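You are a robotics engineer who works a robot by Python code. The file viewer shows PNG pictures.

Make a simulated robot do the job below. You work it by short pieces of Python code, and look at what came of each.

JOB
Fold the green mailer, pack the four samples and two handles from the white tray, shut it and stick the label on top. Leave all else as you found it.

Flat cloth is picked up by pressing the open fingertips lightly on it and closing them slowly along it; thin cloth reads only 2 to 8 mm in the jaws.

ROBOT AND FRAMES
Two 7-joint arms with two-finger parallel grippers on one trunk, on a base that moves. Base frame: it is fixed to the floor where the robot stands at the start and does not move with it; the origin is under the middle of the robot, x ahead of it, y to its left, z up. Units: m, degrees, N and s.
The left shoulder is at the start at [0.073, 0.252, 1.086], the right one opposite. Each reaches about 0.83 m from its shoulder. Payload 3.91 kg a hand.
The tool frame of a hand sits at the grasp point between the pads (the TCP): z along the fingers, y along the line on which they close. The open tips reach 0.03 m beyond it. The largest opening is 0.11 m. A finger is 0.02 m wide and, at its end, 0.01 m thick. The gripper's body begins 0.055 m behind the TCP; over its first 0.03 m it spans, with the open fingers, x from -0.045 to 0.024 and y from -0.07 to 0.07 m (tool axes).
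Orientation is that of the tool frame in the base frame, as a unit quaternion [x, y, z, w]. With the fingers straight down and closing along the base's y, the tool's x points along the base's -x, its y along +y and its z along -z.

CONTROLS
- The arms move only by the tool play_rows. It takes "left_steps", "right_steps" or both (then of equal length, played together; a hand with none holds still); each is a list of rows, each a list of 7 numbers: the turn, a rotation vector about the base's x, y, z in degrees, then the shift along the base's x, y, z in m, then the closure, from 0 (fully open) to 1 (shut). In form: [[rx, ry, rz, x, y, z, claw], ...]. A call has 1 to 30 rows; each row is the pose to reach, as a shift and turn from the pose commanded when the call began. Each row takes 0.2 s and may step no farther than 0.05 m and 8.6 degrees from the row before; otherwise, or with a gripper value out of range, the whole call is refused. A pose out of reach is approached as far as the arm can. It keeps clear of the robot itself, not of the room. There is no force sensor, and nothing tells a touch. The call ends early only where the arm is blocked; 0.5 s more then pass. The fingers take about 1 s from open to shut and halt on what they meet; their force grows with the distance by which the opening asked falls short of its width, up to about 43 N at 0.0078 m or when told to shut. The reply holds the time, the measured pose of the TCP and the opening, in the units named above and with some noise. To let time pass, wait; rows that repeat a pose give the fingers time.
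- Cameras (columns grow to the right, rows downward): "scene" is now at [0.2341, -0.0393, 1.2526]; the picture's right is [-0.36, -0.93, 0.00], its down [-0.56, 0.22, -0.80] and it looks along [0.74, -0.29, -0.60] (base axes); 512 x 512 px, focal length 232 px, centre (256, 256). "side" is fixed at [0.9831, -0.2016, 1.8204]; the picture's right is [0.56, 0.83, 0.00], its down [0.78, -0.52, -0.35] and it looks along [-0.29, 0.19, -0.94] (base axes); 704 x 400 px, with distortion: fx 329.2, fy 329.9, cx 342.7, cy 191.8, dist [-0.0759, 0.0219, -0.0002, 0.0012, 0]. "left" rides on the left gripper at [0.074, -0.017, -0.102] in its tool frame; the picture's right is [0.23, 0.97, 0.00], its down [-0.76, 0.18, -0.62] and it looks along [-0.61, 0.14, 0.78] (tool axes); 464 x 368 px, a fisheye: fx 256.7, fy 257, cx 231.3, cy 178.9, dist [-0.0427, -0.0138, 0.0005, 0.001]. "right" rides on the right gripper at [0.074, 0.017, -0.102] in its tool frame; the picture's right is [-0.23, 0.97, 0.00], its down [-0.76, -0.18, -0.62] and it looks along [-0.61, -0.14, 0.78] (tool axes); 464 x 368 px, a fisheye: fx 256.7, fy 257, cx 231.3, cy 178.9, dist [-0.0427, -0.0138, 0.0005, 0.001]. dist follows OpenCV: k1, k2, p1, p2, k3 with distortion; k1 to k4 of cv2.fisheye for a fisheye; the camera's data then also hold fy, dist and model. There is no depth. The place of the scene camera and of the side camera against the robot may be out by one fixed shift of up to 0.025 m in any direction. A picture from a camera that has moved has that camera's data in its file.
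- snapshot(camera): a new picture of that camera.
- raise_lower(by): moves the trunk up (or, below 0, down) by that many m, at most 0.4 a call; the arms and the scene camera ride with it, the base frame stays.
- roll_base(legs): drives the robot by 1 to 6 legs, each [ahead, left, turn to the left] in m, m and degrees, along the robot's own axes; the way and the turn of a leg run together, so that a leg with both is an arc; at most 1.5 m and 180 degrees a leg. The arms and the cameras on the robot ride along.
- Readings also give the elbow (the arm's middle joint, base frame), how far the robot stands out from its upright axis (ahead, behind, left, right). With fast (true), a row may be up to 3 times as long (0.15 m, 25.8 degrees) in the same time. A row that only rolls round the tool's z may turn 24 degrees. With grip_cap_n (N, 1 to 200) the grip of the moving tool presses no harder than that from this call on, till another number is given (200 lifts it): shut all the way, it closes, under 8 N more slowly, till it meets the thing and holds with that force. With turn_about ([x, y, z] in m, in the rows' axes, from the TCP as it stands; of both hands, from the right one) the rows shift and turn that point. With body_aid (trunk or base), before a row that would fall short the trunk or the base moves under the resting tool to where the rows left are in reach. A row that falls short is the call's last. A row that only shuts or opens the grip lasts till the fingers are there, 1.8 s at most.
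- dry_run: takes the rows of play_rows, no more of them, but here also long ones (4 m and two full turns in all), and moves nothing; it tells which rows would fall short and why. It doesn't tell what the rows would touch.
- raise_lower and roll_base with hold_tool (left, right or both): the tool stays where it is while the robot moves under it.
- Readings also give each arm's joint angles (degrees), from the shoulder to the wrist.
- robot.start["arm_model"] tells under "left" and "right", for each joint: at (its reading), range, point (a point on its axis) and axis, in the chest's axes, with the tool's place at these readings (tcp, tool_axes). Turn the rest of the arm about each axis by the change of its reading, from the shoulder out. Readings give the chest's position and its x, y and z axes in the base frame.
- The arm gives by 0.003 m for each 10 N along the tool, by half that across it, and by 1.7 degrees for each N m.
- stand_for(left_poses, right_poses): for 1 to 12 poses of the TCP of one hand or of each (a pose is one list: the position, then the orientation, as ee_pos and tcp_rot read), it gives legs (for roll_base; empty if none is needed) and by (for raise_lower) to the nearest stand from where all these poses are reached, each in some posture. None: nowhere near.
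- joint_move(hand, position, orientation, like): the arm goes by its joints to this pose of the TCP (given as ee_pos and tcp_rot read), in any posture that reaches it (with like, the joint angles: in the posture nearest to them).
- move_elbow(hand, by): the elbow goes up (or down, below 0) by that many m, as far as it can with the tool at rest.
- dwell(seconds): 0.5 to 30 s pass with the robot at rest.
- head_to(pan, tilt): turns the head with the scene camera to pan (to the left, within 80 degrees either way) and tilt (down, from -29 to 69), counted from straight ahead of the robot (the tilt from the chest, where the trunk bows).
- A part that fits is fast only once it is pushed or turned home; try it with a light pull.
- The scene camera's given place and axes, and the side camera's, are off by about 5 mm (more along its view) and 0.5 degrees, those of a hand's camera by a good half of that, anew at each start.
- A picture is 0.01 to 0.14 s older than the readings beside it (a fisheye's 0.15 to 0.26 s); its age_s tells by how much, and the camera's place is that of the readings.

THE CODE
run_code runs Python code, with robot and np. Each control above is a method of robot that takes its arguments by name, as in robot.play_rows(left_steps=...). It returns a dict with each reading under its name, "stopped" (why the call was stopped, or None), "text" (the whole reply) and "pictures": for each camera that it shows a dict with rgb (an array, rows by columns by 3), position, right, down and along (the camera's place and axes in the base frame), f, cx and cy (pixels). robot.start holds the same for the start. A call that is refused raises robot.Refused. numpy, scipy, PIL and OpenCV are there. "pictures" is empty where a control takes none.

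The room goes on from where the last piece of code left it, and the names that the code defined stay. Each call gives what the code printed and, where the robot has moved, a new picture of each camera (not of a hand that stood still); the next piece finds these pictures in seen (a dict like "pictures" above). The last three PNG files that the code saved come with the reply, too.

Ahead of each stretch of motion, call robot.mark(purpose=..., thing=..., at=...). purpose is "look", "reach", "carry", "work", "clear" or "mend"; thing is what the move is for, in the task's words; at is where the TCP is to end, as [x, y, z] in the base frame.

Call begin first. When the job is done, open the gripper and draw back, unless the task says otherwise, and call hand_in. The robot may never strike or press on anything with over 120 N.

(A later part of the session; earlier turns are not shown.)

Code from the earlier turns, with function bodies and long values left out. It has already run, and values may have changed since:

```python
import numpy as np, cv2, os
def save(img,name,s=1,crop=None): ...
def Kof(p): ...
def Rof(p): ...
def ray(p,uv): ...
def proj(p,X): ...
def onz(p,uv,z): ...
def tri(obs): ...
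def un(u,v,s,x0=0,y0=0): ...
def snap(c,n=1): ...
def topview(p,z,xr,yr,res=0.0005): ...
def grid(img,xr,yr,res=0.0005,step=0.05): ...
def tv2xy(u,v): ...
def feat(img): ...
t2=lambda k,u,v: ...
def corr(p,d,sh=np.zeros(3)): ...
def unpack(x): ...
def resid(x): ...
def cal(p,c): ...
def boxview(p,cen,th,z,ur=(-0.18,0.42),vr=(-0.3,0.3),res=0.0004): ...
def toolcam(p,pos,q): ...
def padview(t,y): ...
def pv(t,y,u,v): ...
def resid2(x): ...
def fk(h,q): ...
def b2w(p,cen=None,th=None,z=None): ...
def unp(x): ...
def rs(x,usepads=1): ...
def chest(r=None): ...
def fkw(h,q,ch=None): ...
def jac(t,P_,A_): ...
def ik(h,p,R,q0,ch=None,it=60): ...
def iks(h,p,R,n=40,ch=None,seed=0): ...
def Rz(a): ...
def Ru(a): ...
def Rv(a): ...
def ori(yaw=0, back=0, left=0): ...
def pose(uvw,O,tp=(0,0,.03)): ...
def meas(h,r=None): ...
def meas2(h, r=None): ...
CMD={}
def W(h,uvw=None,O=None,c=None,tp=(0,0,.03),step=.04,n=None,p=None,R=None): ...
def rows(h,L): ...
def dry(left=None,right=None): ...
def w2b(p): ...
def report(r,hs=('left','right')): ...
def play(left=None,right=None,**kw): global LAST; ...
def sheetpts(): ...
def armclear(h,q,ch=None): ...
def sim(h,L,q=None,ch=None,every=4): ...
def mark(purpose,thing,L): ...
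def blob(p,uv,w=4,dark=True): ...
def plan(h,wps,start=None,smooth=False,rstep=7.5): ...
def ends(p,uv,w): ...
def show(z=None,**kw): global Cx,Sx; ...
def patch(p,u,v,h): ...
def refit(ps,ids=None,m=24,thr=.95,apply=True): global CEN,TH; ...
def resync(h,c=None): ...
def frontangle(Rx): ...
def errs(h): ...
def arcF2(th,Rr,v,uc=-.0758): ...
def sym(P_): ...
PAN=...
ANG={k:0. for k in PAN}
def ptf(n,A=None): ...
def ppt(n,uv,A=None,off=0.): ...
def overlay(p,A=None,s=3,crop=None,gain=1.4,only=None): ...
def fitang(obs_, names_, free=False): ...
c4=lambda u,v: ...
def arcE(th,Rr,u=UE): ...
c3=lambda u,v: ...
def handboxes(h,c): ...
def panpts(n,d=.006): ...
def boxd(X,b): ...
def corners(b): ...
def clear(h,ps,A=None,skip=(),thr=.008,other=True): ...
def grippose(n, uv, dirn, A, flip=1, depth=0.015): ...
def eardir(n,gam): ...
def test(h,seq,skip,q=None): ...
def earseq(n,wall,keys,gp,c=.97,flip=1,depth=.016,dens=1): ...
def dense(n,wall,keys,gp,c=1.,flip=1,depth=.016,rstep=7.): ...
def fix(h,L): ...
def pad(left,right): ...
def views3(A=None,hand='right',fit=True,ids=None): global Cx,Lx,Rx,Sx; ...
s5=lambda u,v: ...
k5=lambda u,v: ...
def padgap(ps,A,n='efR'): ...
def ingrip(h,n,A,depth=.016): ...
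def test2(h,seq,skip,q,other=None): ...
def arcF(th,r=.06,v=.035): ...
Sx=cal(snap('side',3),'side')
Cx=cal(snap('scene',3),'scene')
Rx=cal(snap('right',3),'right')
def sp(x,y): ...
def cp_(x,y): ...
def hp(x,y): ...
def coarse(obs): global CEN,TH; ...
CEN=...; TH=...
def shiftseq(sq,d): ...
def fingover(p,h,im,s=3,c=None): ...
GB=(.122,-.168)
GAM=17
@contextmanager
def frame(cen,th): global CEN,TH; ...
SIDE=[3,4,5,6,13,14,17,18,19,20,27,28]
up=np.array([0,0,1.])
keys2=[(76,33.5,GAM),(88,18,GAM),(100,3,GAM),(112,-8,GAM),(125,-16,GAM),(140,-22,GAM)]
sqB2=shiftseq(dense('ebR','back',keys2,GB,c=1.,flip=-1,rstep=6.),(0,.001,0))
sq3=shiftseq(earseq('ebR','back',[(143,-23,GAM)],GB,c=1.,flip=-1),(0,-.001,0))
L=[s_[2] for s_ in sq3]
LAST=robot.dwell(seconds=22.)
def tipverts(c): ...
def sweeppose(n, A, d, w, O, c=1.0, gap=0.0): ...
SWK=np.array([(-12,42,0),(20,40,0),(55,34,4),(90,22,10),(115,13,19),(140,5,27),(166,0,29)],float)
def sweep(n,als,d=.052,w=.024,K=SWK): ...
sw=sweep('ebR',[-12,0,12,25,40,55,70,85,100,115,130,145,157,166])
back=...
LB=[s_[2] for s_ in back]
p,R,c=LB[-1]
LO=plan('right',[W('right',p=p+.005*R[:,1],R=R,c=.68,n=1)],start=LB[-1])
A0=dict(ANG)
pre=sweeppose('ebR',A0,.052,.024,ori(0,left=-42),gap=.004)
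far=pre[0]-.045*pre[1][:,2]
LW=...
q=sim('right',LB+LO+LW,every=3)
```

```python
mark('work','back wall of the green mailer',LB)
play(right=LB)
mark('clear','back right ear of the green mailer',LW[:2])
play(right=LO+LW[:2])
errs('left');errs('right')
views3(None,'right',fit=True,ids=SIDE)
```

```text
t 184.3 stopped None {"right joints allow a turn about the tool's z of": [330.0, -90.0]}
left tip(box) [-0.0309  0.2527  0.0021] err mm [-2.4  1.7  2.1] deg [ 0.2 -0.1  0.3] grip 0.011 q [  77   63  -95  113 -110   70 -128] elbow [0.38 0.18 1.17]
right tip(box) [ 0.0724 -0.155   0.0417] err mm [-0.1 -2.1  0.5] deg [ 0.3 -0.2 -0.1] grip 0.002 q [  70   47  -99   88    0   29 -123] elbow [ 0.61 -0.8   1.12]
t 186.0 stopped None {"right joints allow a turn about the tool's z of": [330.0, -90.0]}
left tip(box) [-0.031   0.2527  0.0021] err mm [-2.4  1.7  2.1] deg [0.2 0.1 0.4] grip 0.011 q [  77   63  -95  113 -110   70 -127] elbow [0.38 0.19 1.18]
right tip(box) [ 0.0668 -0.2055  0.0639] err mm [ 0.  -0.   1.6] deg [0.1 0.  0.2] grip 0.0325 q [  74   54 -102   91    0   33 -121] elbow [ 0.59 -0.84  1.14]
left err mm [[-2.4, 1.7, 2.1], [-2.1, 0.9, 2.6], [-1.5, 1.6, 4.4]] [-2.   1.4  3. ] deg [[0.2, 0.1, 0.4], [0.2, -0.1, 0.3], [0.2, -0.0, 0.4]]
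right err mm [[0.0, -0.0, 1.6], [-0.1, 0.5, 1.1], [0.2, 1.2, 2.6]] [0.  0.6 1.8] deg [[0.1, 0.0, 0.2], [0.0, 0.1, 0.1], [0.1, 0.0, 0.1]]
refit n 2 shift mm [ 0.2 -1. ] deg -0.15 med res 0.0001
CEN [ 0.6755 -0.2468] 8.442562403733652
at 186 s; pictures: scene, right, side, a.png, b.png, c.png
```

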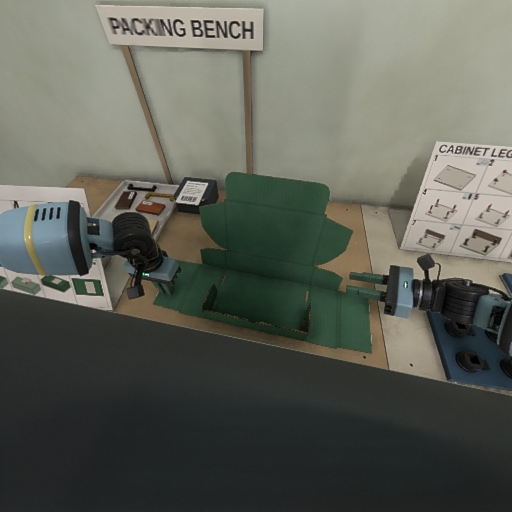

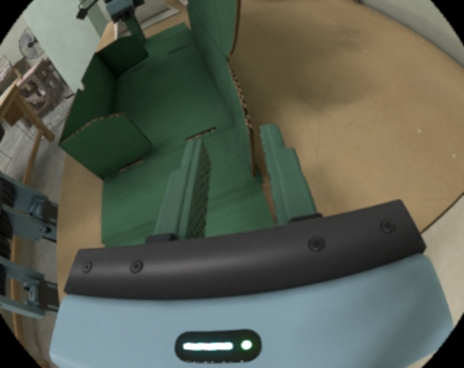

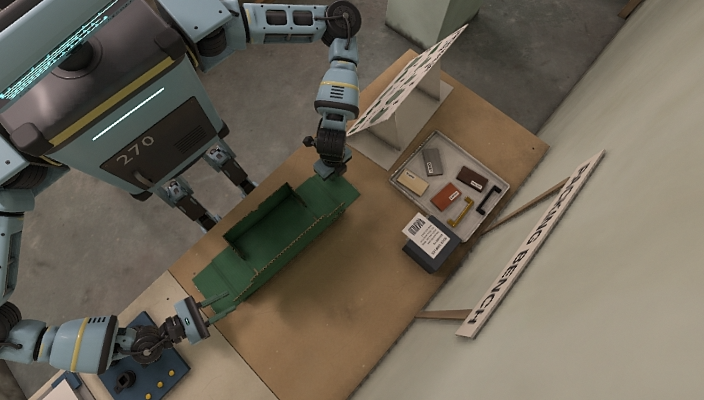

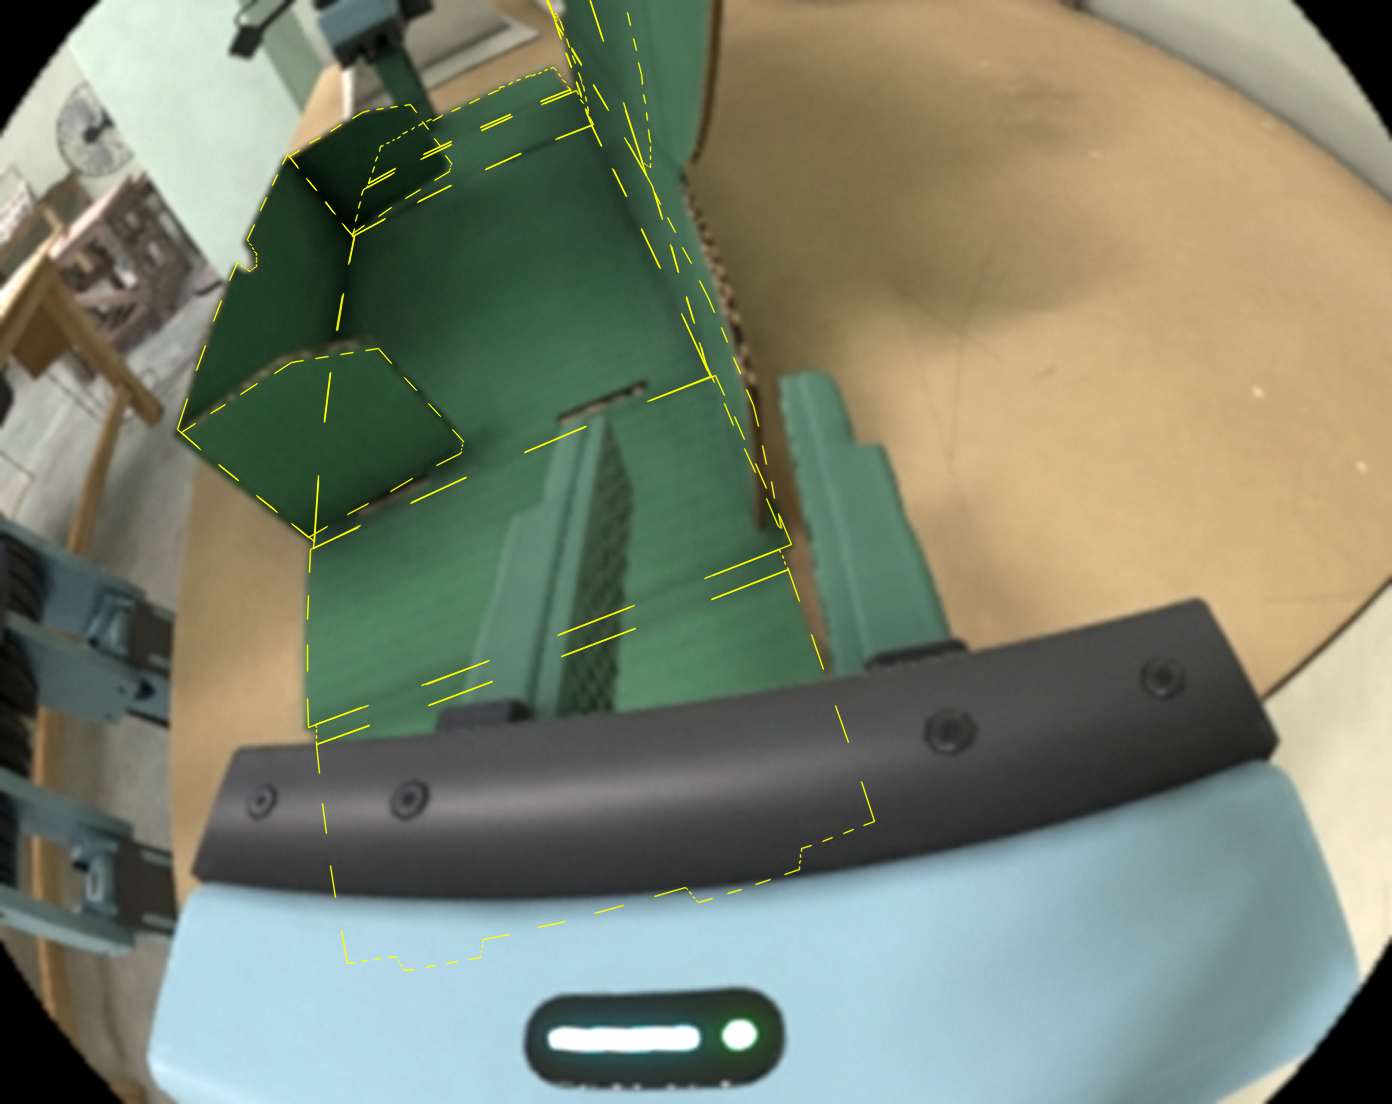

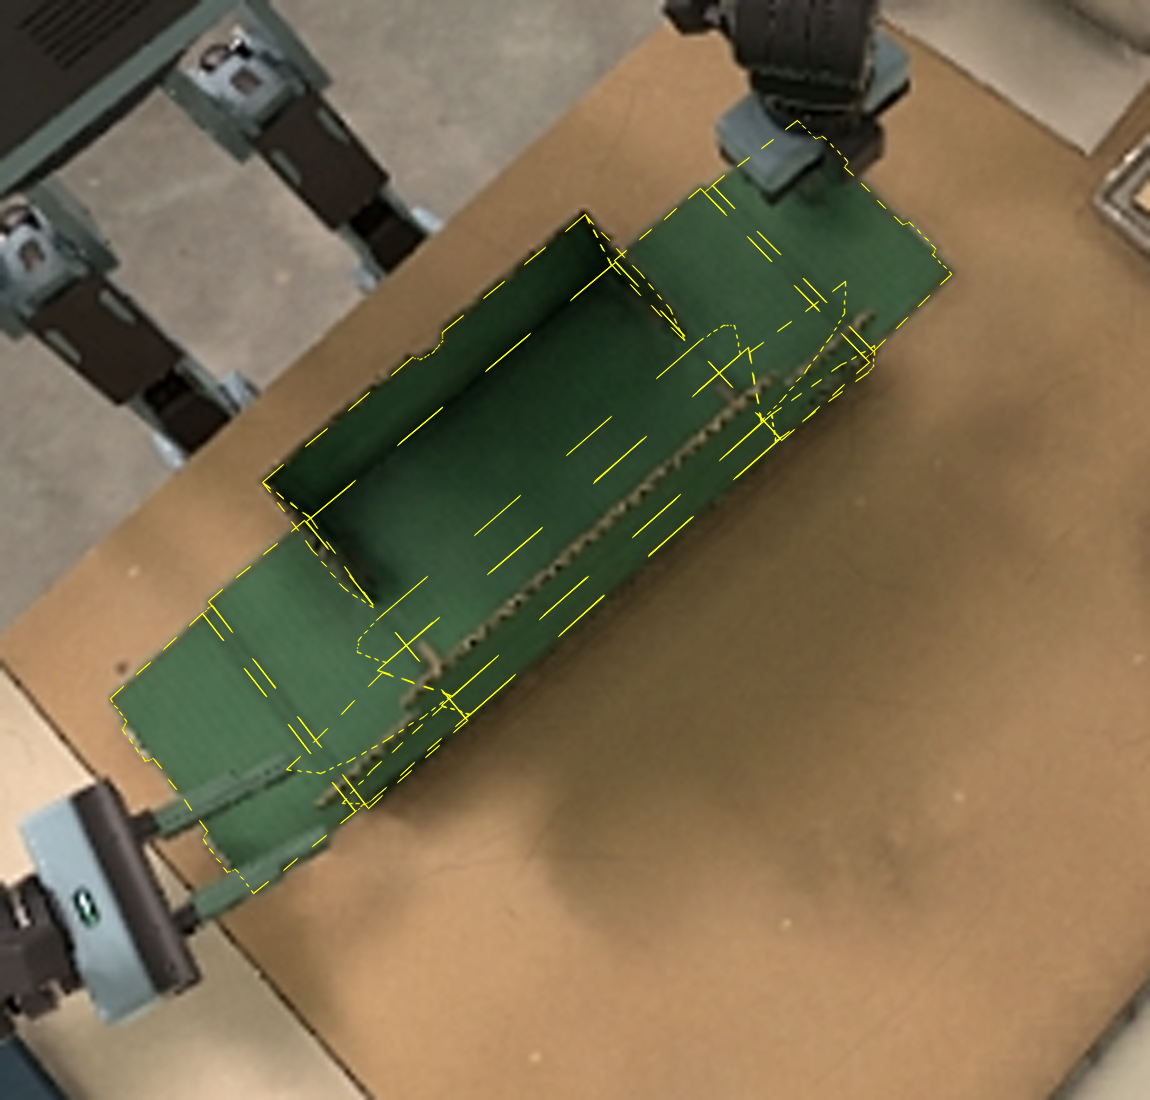

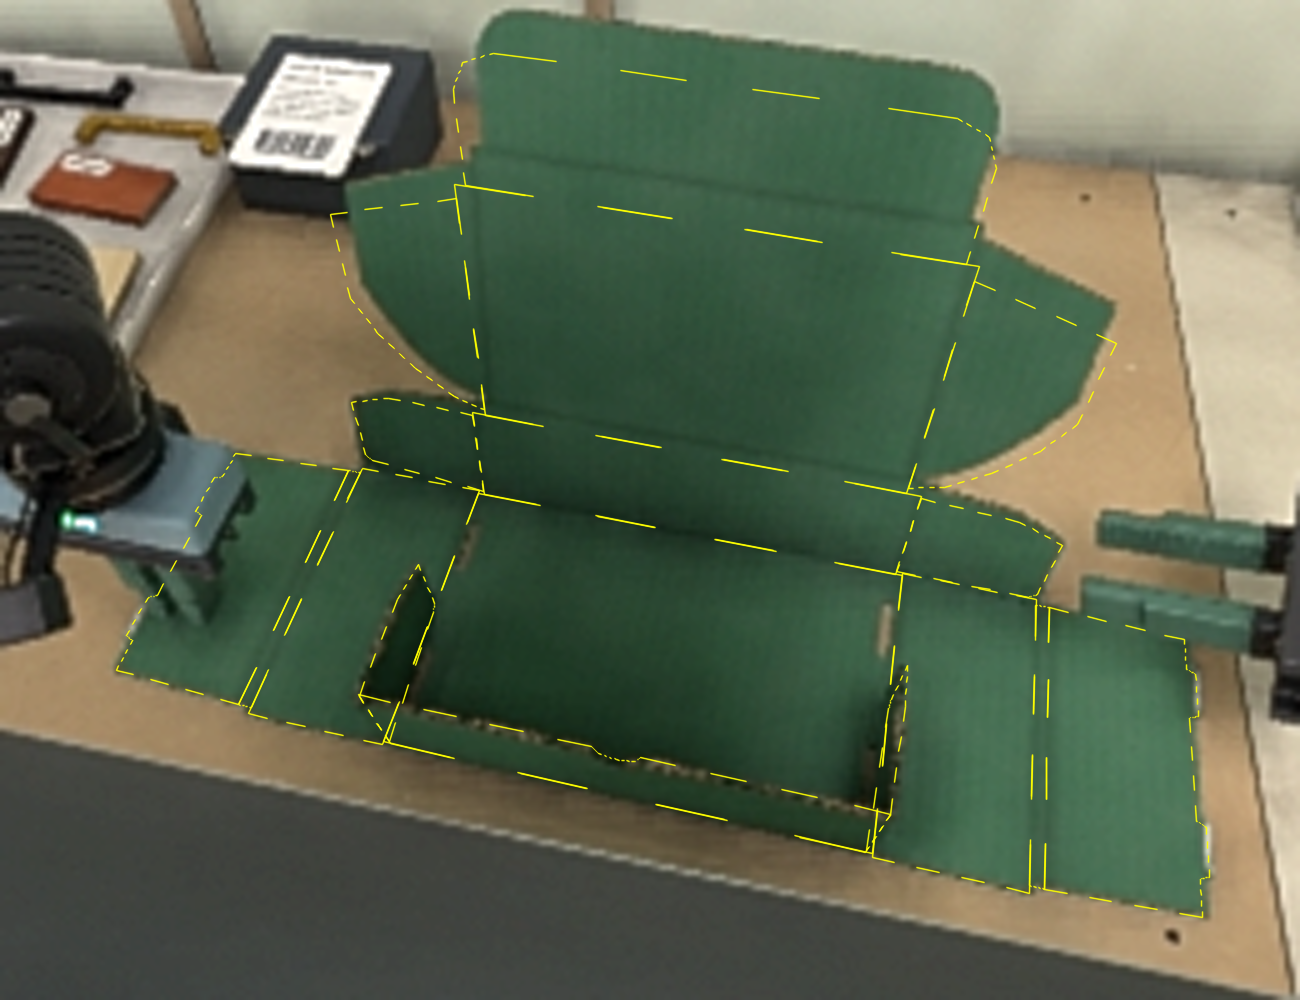

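```python
ANG.update(back=82,ebR=4,ebL=-4,lid=0,front=84)
fitang([(Cx,'dustR',(.275,-.1745),cp_(1115,303)),(Cx,'dustL',(.275,.1745),cp_(348,186)),(Sx,'dustR',(.275,-.1745),sp(318,803)),(Rx,'back',(.1505,-.119),hp(684,176)),(Rx,'ebR',(.083,-.1925),hp(762,528))],['back','lid','ebR'])
VH=.098;HOLDL=(-.079,VH,.037)
wl=[W('left',(-.035,.24,.04),ori(7),c=.85,n=1),W('left',(-.06,.17,.092),ori(45),c=.7),W('left',(-.081,VH+.004,.092),ori(84),c=.66),W('left',(-.082,VH,.037),ori(90),c=.66,n=2)]
LL=plan('left',wl);sim('left',LL,every=4);print([clear('left',b,ANG) for b in LL])
hold=[*pose(HOLDL,ori(90)),1.]
SWK=np.array([(-12,36,0),(20,34,0),(55,26,2),(90,16,6),(115,9,12),(140,3,19),(166,0,22)],float)
A1=dict(ANG);ANG['front']=90
sw=sweep('ebR',[0,12,25,40,55,70,85,100,115,130,145,157,166],K=SWK)
A0=dict(ANG);A0['ebR']=-3;pre=sweeppose('ebR',A0,.052,.024,ori(0,left=-36),gap=.004)
far=pre[0]-.05*pre[1][:,2]+.004*Rz(np.degrees(TH))[:,0]
LW=plan('right',[W('right',p=far,R=pre[1],c=1.),W('right',p=pre[0],R=pre[1],n=2)])
q=sim('right',LW,every=3);print([clear('right',b,ANG) for b in LW])
test2('right',sw,('ebR',),q,other=hold);ANG.update(A1)
```

```text
{'back': np.float64(80.7), 'lid': np.float64(1.2), 'ebR': np.float64(4.3)} [] res [-0.4  1.   0.1 -0.1 -0.2  0.9  0.2  0.3  0.4  1.7]
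  left 3 [  81.   61.  -91.  124. -108.   81.  -91.] err 0.0000 elbow [0.4  0.18 1.19] sheet 0.11
  left 7 [  82.   55.  -88.  129. -107.   86.  -56.] err 0.0000 elbow [0.43 0.16 1.18] sheet 0.13
  left 11 [  80.   48.  -86.  130. -108.   90.  -22.] err 0.0000 elbow [0.46 0.14 1.16] sheet 0.12
  left 14 [  73.   44.  -89.  126. -117.   87.   -9.] err 0.0000 elbow [0.46 0.12 1.13] sheet 0.11
left max err 0.0000 min sheet clearance 0.076
[{}, {}, {}, {}, {}, {}, {}, {}, {}, {}, {}, {}, {}, {}, {}]
  right 2 [  79.   51. -105.   87.  -12.   39. -128.] err 0.0000 elbow [ 0.61 -0.82  1.16] sheet 0.62
  right 5 [  85.   48. -107.   84.  -23.   43. -136.] err 0.0000 elbow [ 0.63 -0.8   1.17] sheet 0.62
  right 8 [  90.   45. -110.   84.  -34.   43. -144.] err 0.0000 elbow [ 0.64 -0.79  1.19] sheet 0.61
  right 11 [  95.   42. -113.   86.  -46.   42. -151.] err 0.0000 elbow [ 0.65 -0.78  1.21] sheet 0.60
  right 14 [  96.   38. -116.   86.  -55.   37. -155.] err 0.0000 elbow [ 0.66 -0.76  1.21] sheet 0.58
  right 15 [  93.   36. -116.   85.  -55.   35. -154.] err 0.0000 elbow [ 0.67 -0.74  1.2 ] sheet 0.57
right max err 0.0000 min sheet clearance 0.565
[{}, {}, {}, {}, {}, {}, {}, {'tip-1/ebR': 8}, {'tip-1/ebR': 7}, {'tip-1/ebR': 7}, {'tip-1/ebR': 8}, {}, {}, {}, {'rail/dustR': 7}, {'fing+1/ebR': 7, 'rail/dustR': 1, 'body/dustR': 4}]
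0 tcp [ 0.094 -0.188  0.046] [  95   36 -118   87  -57   34 -152] e0.000 elb [ 0.67 -0.75  1.2 ] {'rail/dustR': 0, 'body/dustR': 3}
12 tcp [ 0.083 -0.19   0.048] [  96   37 -120   90  -59   33 -149] e0.000 elb [ 0.67 -0.75  1.21] {'rail/dustR': 0, 'body/dustR': 2}
25 tcp [ 0.072 -0.188  0.05 ] [  99   37 -123   93  -62   31 -144] e0.000 elb [ 0.67 -0.75  1.22] {'rail/dustR': 1, 'body/dustR': -2}
40 tcp [ 0.058 -0.183  0.053] [ 104   34 -130   98  -68   27 -134] e0.000 elb [ 0.67 -0.74  1.25] {}
55 tcp [ 0.046 -0.173  0.056] [ 109   29 -136  102  -74   23 -123] e0.000 elb [ 0.68 -0.71  1.27] {}
70 tcp [ 0.035 -0.16   0.058] [ 115   21 -143  105  -82   19 -106] e0.000 elb [ 0.68 -0.67  1.3 ] {}
85 tcp [ 0.028 -0.143  0.059] [ 119   13 -147  106  -91   18  -90] e0.000 elb [ 0.68 -0.63  1.33] {}
100 tcp [ 0.024 -0.128  0.06 ] [ 120    7 -147  107 -101   21  -75] e0.000 elb [ 0.68 -0.59  1.34] {}
115 tcp [ 0.023 -0.113  0.06 ] [ 120    3 -146  107 -107   27  -66] e0.000 elb [ 0.68 -0.57  1.34] {}
130 tcp [ 0.025 -0.099  0.059] [ 120   -1 -144  106 -111   33  -59] e0.000 elb [ 0.67 -0.54  1.33] {}
145 tcp [ 0.031 -0.085  0.058] [ 119   -5 -144  104 -111   37  -57] e0.000 elb [ 0.67 -0.52  1.33] {}
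157 tcp [ 0.039 -0.077  0.056] [ 119   -7 -144  101 -110   39  -59] e0.000 elb [ 0.66 -0.51  1.33] {}
166 tcp [ 0.046 -0.071  0.055] [ 118   -9 -144   99 -108   39  -60] e0.000 elb [ 0.66 -0.5   1.32] {}
at 186 s; pictures: none, as the robot has not moved
```

```python
ANG.update(back=81,lid=1,ebR=4)
SWK=np.array([(-12,44,0),(25,43,2),(55,30,4),(90,18,8),(115,10,13),(140,3,19),(166,0,22)],float)
A0=dict(ANG);A0['ebR']=0;pre=sweeppose('ebR',A0,.054,.024,ori(0,left=-44),gap=.004)
far=pre[0]-.05*pre[1][:,2]+.004*Rz(np.degrees(TH))[:,0]
LW=plan('right',[W('right',p=far,R=pre[1],c=1.),W('right',p=pre[0],R=pre[1],n=2)])
print([clear('right',b,ANG) for b in LW]);dry(left=LL,right=LW)
mark('reach','front wall and back right ear of the green mailer',LW)
play(left=LL,right=LW)
play(left=plan('left',[W('left',HOLDL,ori(90),c=1.,n=2)])+[hold],grip_cap_n=200)
ANG['front']=90
errs('left');errs('right')
views3(None,'right',fit=True,ids=SIDE)
```

```text
[{}, {}, {}, {}, {}, {}, {}, {}, {}, {}, {}, {}, {}, {}, {'tip+1/ebR': 8}, {'tip+1/ebR': 7, 'fing+1/ebR': 5, 'tip-1/ebR': 8, 'fing-1/ebR': 8}]
dry 16 rows: every row is in reach
t 190.4 stopped None {"left joints allow a turn about the tool's z of": [170.0, -200.0], "right joints allow a turn about the tool's z of": [360.0, -10.0]}
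left tip(box) [-0.0848  0.0955  0.0353] err mm [-2.8 -2.5 -1.7] deg [ 0.2 -0.   0.1] grip 0.0379 q [  73   44  -90  126 -117   87   -8] elbow [0.46 0.12 1.13]
right tip(box) [ 0.0988 -0.1715  0.0202] err mm [-0.   1.3 -0.9] deg [ 0.3 -0.1  0.1] grip 0.0 q [  84   40 -105   82  -51   38 -165] elbow [ 0.65 -0.77  1.16]
t 191.2 stopped None {"left joints allow a turn about the tool's z of": [170.0, -200.0]}
left tip(box) [-0.0803  0.0973  0.0364] err mm [-1.3 -0.8 -0.6] deg [0.1 0.1 0.1] grip 0.0025 q [  74   44  -91  126 -116   86   -9] elbow [0.47 0.12 1.13]
right tip(box) [ 0.099  -0.1737  0.0189] err mm [ 0.2 -0.8 -2.2] deg [ 0.3 -0.1  0.2] grip 0.0 q [  84   40 -105   82  -51   38 -165] elbow [ 0.65 -0.76  1.16]
left err mm [[-1.3, -0.8, -0.6], [-1.1, 0.7, -1.4], [-1.2, -0.7, -1.1]] [-1.2 -0.2 -1. ] deg [[0.1, 0.1, 0.1], [0.2, -0.0, 0.1], [0.2, 0.0, 0.0]]
right err mm [[0.2, -0.8, -2.2], [2.0, 1.0, -1.9], [1.5, 0.2, -2.2]] [ 1.2  0.1 -2.1] deg [[0.3, -0.1, 0.2], [0.1, -0.1, 0.1], [0.3, -0.1, 0.1]]
refit n 3 shift mm [-0.7  0.5] deg -0.03 med res 0.0001
CEN [ 0.6747 -0.2464] 8.408398917702721
at 191 s; pictures: scene, right, left, side, a.png, b.png, c.png
```

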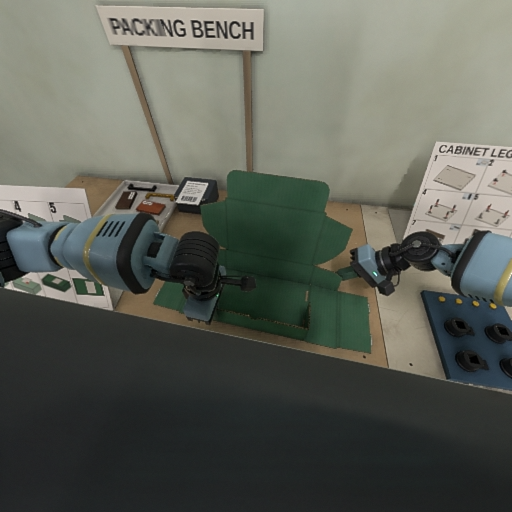

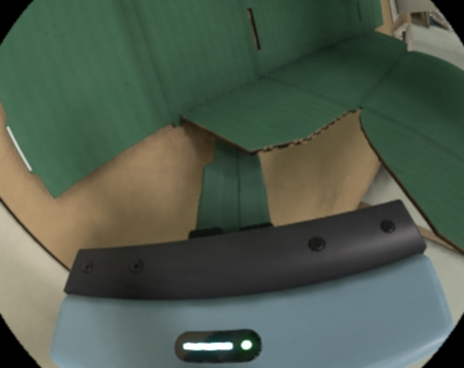

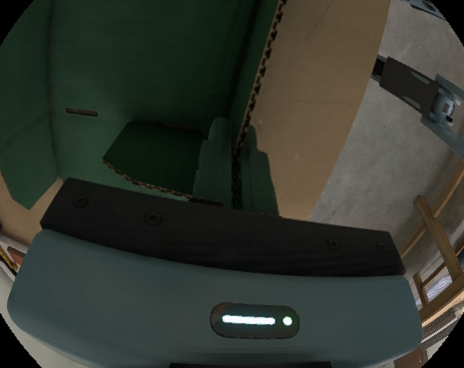

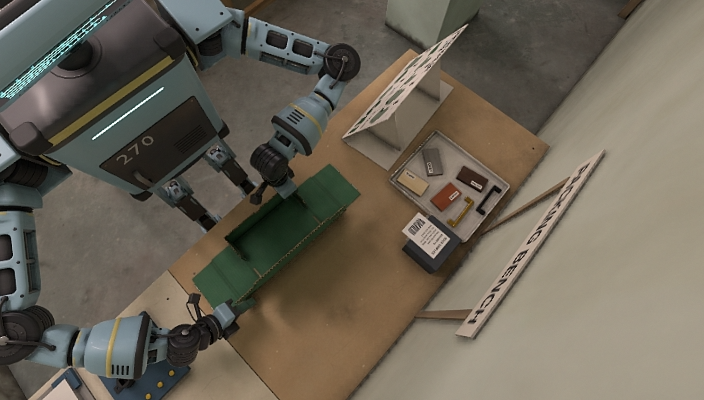

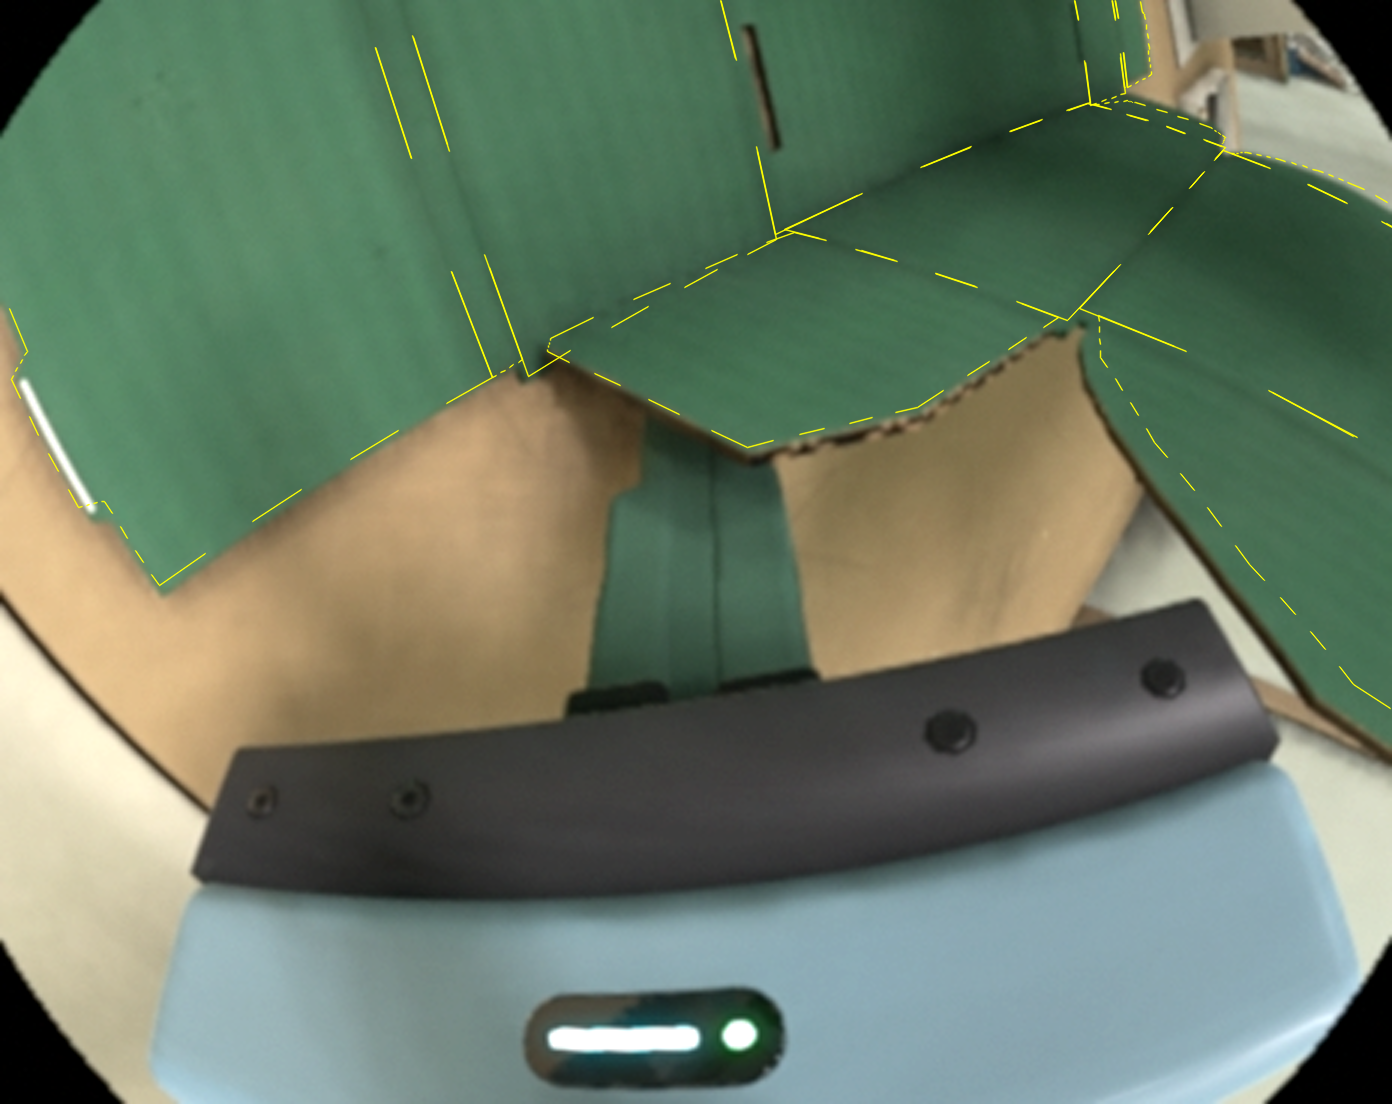

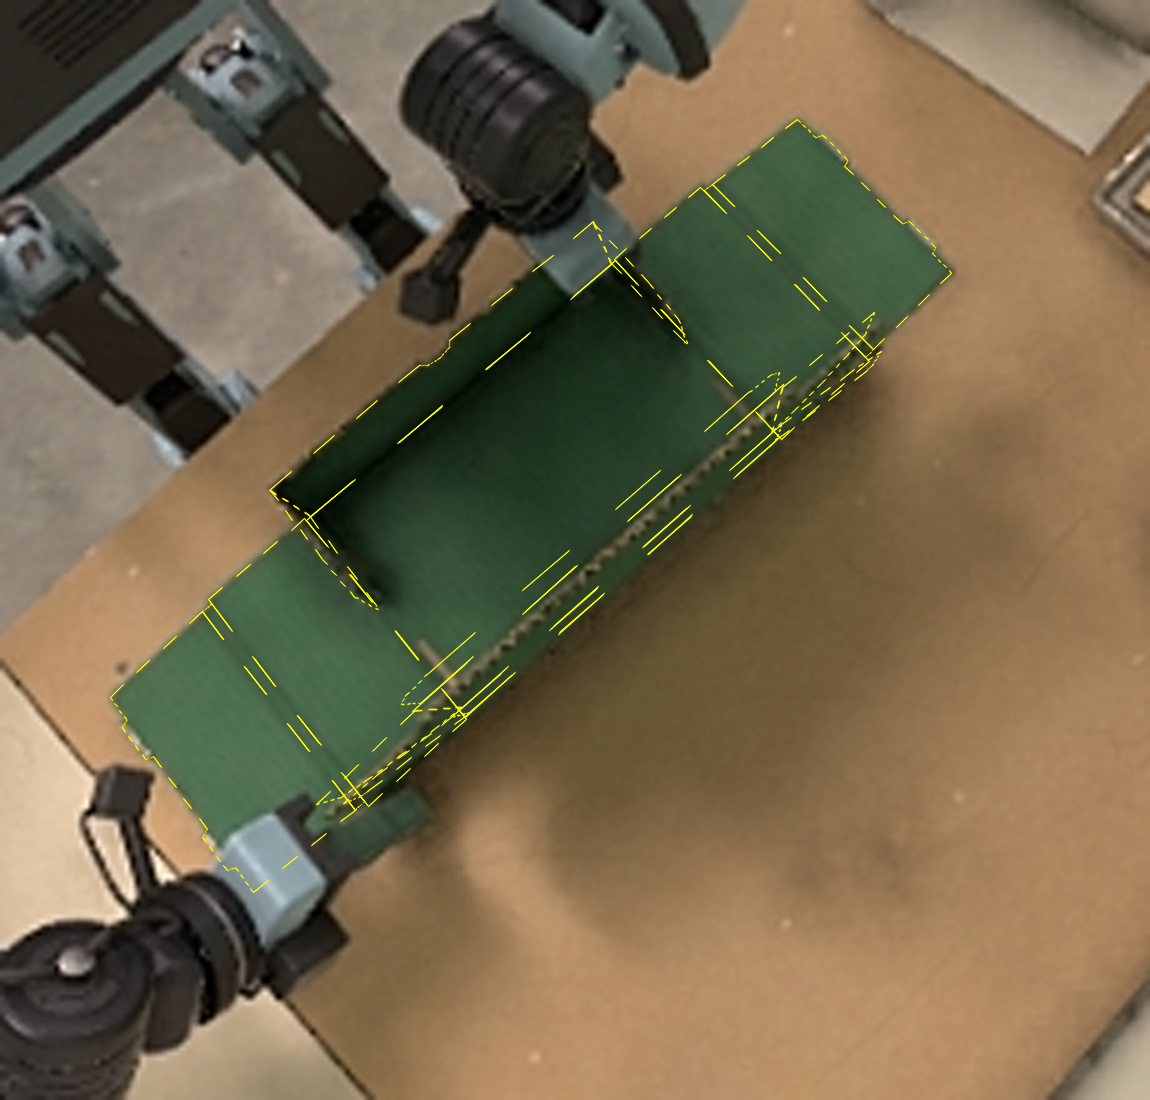

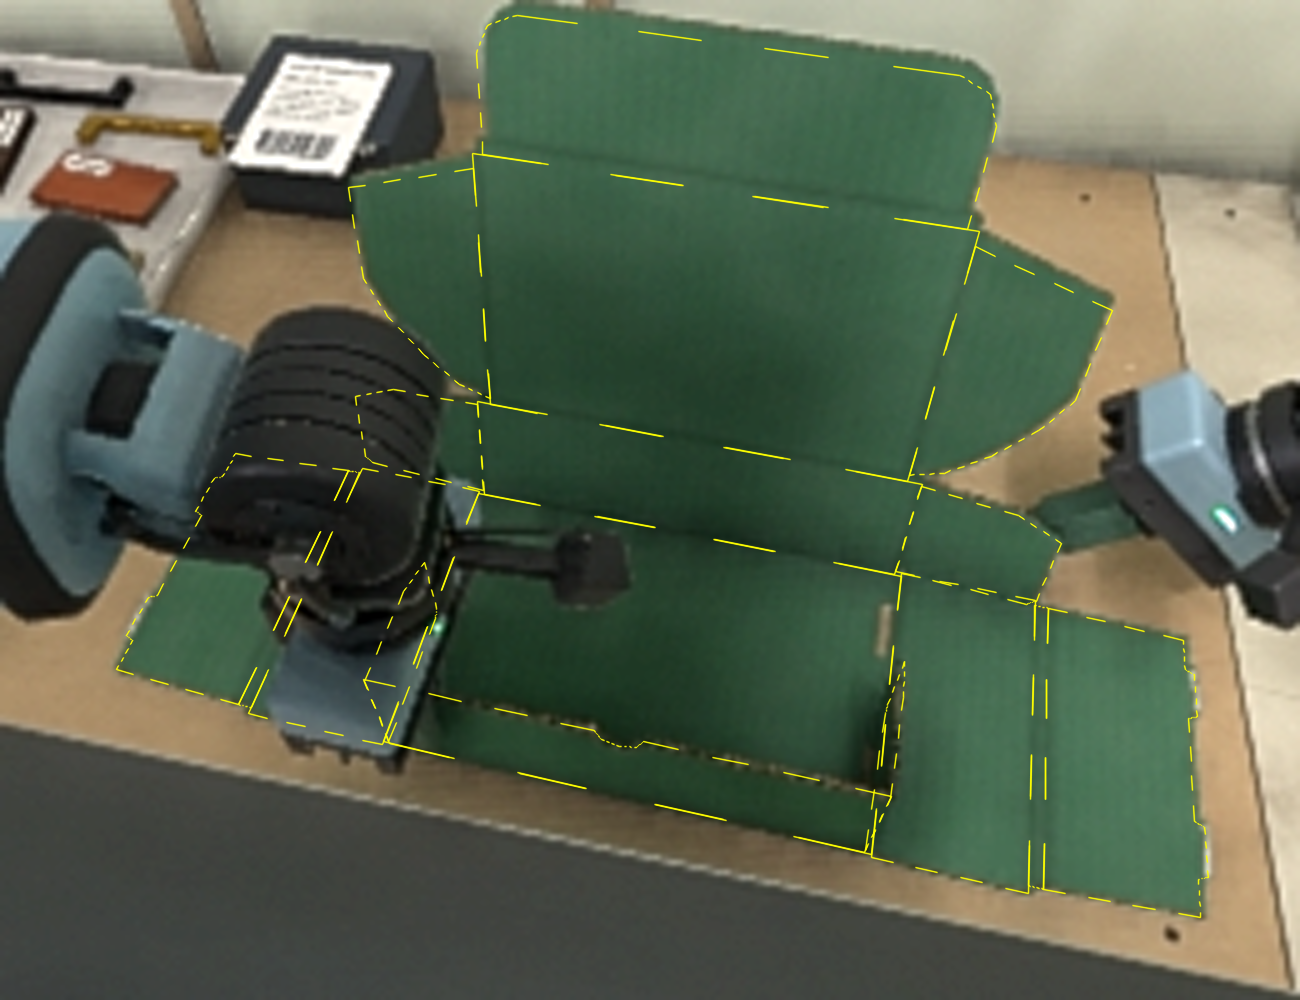

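```python
ANG.update(back=80,lid=0,ebR=5)
sw=sweep('ebR',[8,18,29,40,51,62,73,84,95,106,117,128,139,149,158,164],K=SWK,d=.052,w=.026)
test2('right',sw[::2]+sw[-1:],('ebR',),np.array(LAST['right_joint angles']),other=CMD['left'])
L=[s_[2] for s_ in sw];r=dry(right=L)
assert 'every row' in r['text']
mark('work','back right ear of the green mailer',L)
play(right=L)
ANG['ebR']=164
errs('left');errs('right')
views3(None,'right',fit=False)
```

```text
8 tcp [ 0.088 -0.193  0.046] [  86   41 -108   87  -54   34 -161] e0.000 elb [ 0.65 -0.77  1.17] {}
29 tcp [ 0.068 -0.191  0.05 ] [  90   43 -114   94  -60   29 -152] e0.000 elb [ 0.65 -0.78  1.19] {}
51 tcp [ 0.049 -0.178  0.057] [ 104   36 -130  102  -76   23 -126] e0.000 elb [ 0.67 -0.75  1.25] {}
73 tcp [ 0.034 -0.158  0.061] [ 114   24 -141  107  -95   19  -96] e0.000 elb [ 0.68 -0.69  1.3 ] {}
95 tcp [ 0.026 -0.133  0.063] [ 115   17 -139  109 -107   28  -77] e0.000 elb [ 0.69 -0.64  1.31] {}
117 tcp [ 0.024 -0.112  0.063] [ 115   10 -138  108 -112   37  -68] e0.000 elb [ 0.69 -0.6   1.31] {}
139 tcp [ 0.029 -0.09   0.062] [ 114    2 -137  105 -113   45  -63] e0.000 elb [ 0.68 -0.56  1.31] {}
158 tcp [ 0.041 -0.076  0.059] [ 114   -1 -137  101 -112   47  -64] e0.000 elb [ 0.68 -0.54  1.3 ] {}
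164 tcp [ 0.046 -0.072  0.058] [ 113   -2 -137   99 -112   47  -64] e0.000 elb [ 0.68 -0.53  1.3 ] {}
dry 16 rows: every row is in reach
t 194.8 stopped None {"right joints allow a turn about the tool's z of": [290.0, -110.0]}
left tip(box) [-0.0796  0.097   0.0364] err mm [-1.2 -0.6 -0.6] deg [ 0.2 -0.   0.2] grip 0.0024 q [  74   44  -91  126 -116   86   -8] elbow [0.47 0.12 1.13]
right tip(box) [ 0.0571 -0.0711  0.0296] err mm [-0.1  1.1 -0.5] deg [ 0.  -0.1  0. ] grip 0.0 q [ 104    6 -125  100 -118   59  -71] elbow [ 0.69 -0.57  1.25]
left err mm [[-1.2, -0.6, -0.6], [-0.9, 1.1, -1.3], [-1.5, -1.0, -0.7]] [-1.2 -0.2 -0.9] deg [[0.2, -0.0, 0.2], [0.2, -0.1, 0.3], [0.1, -0.0, 0.2]]
right err mm [[-0.1, 1.1, -0.5], [1.0, 1.6, 0.0], [-0.1, 1.1, 0.5]] [ 0.3  1.2 -0. ] deg [[0.0, -0.1, 0.0], [-0.2, -0.2, -0.0], [-0.0, -0.1, -0.1]]
at 195 s; pictures: scene, right, side, a.png, b.png, c.png
```

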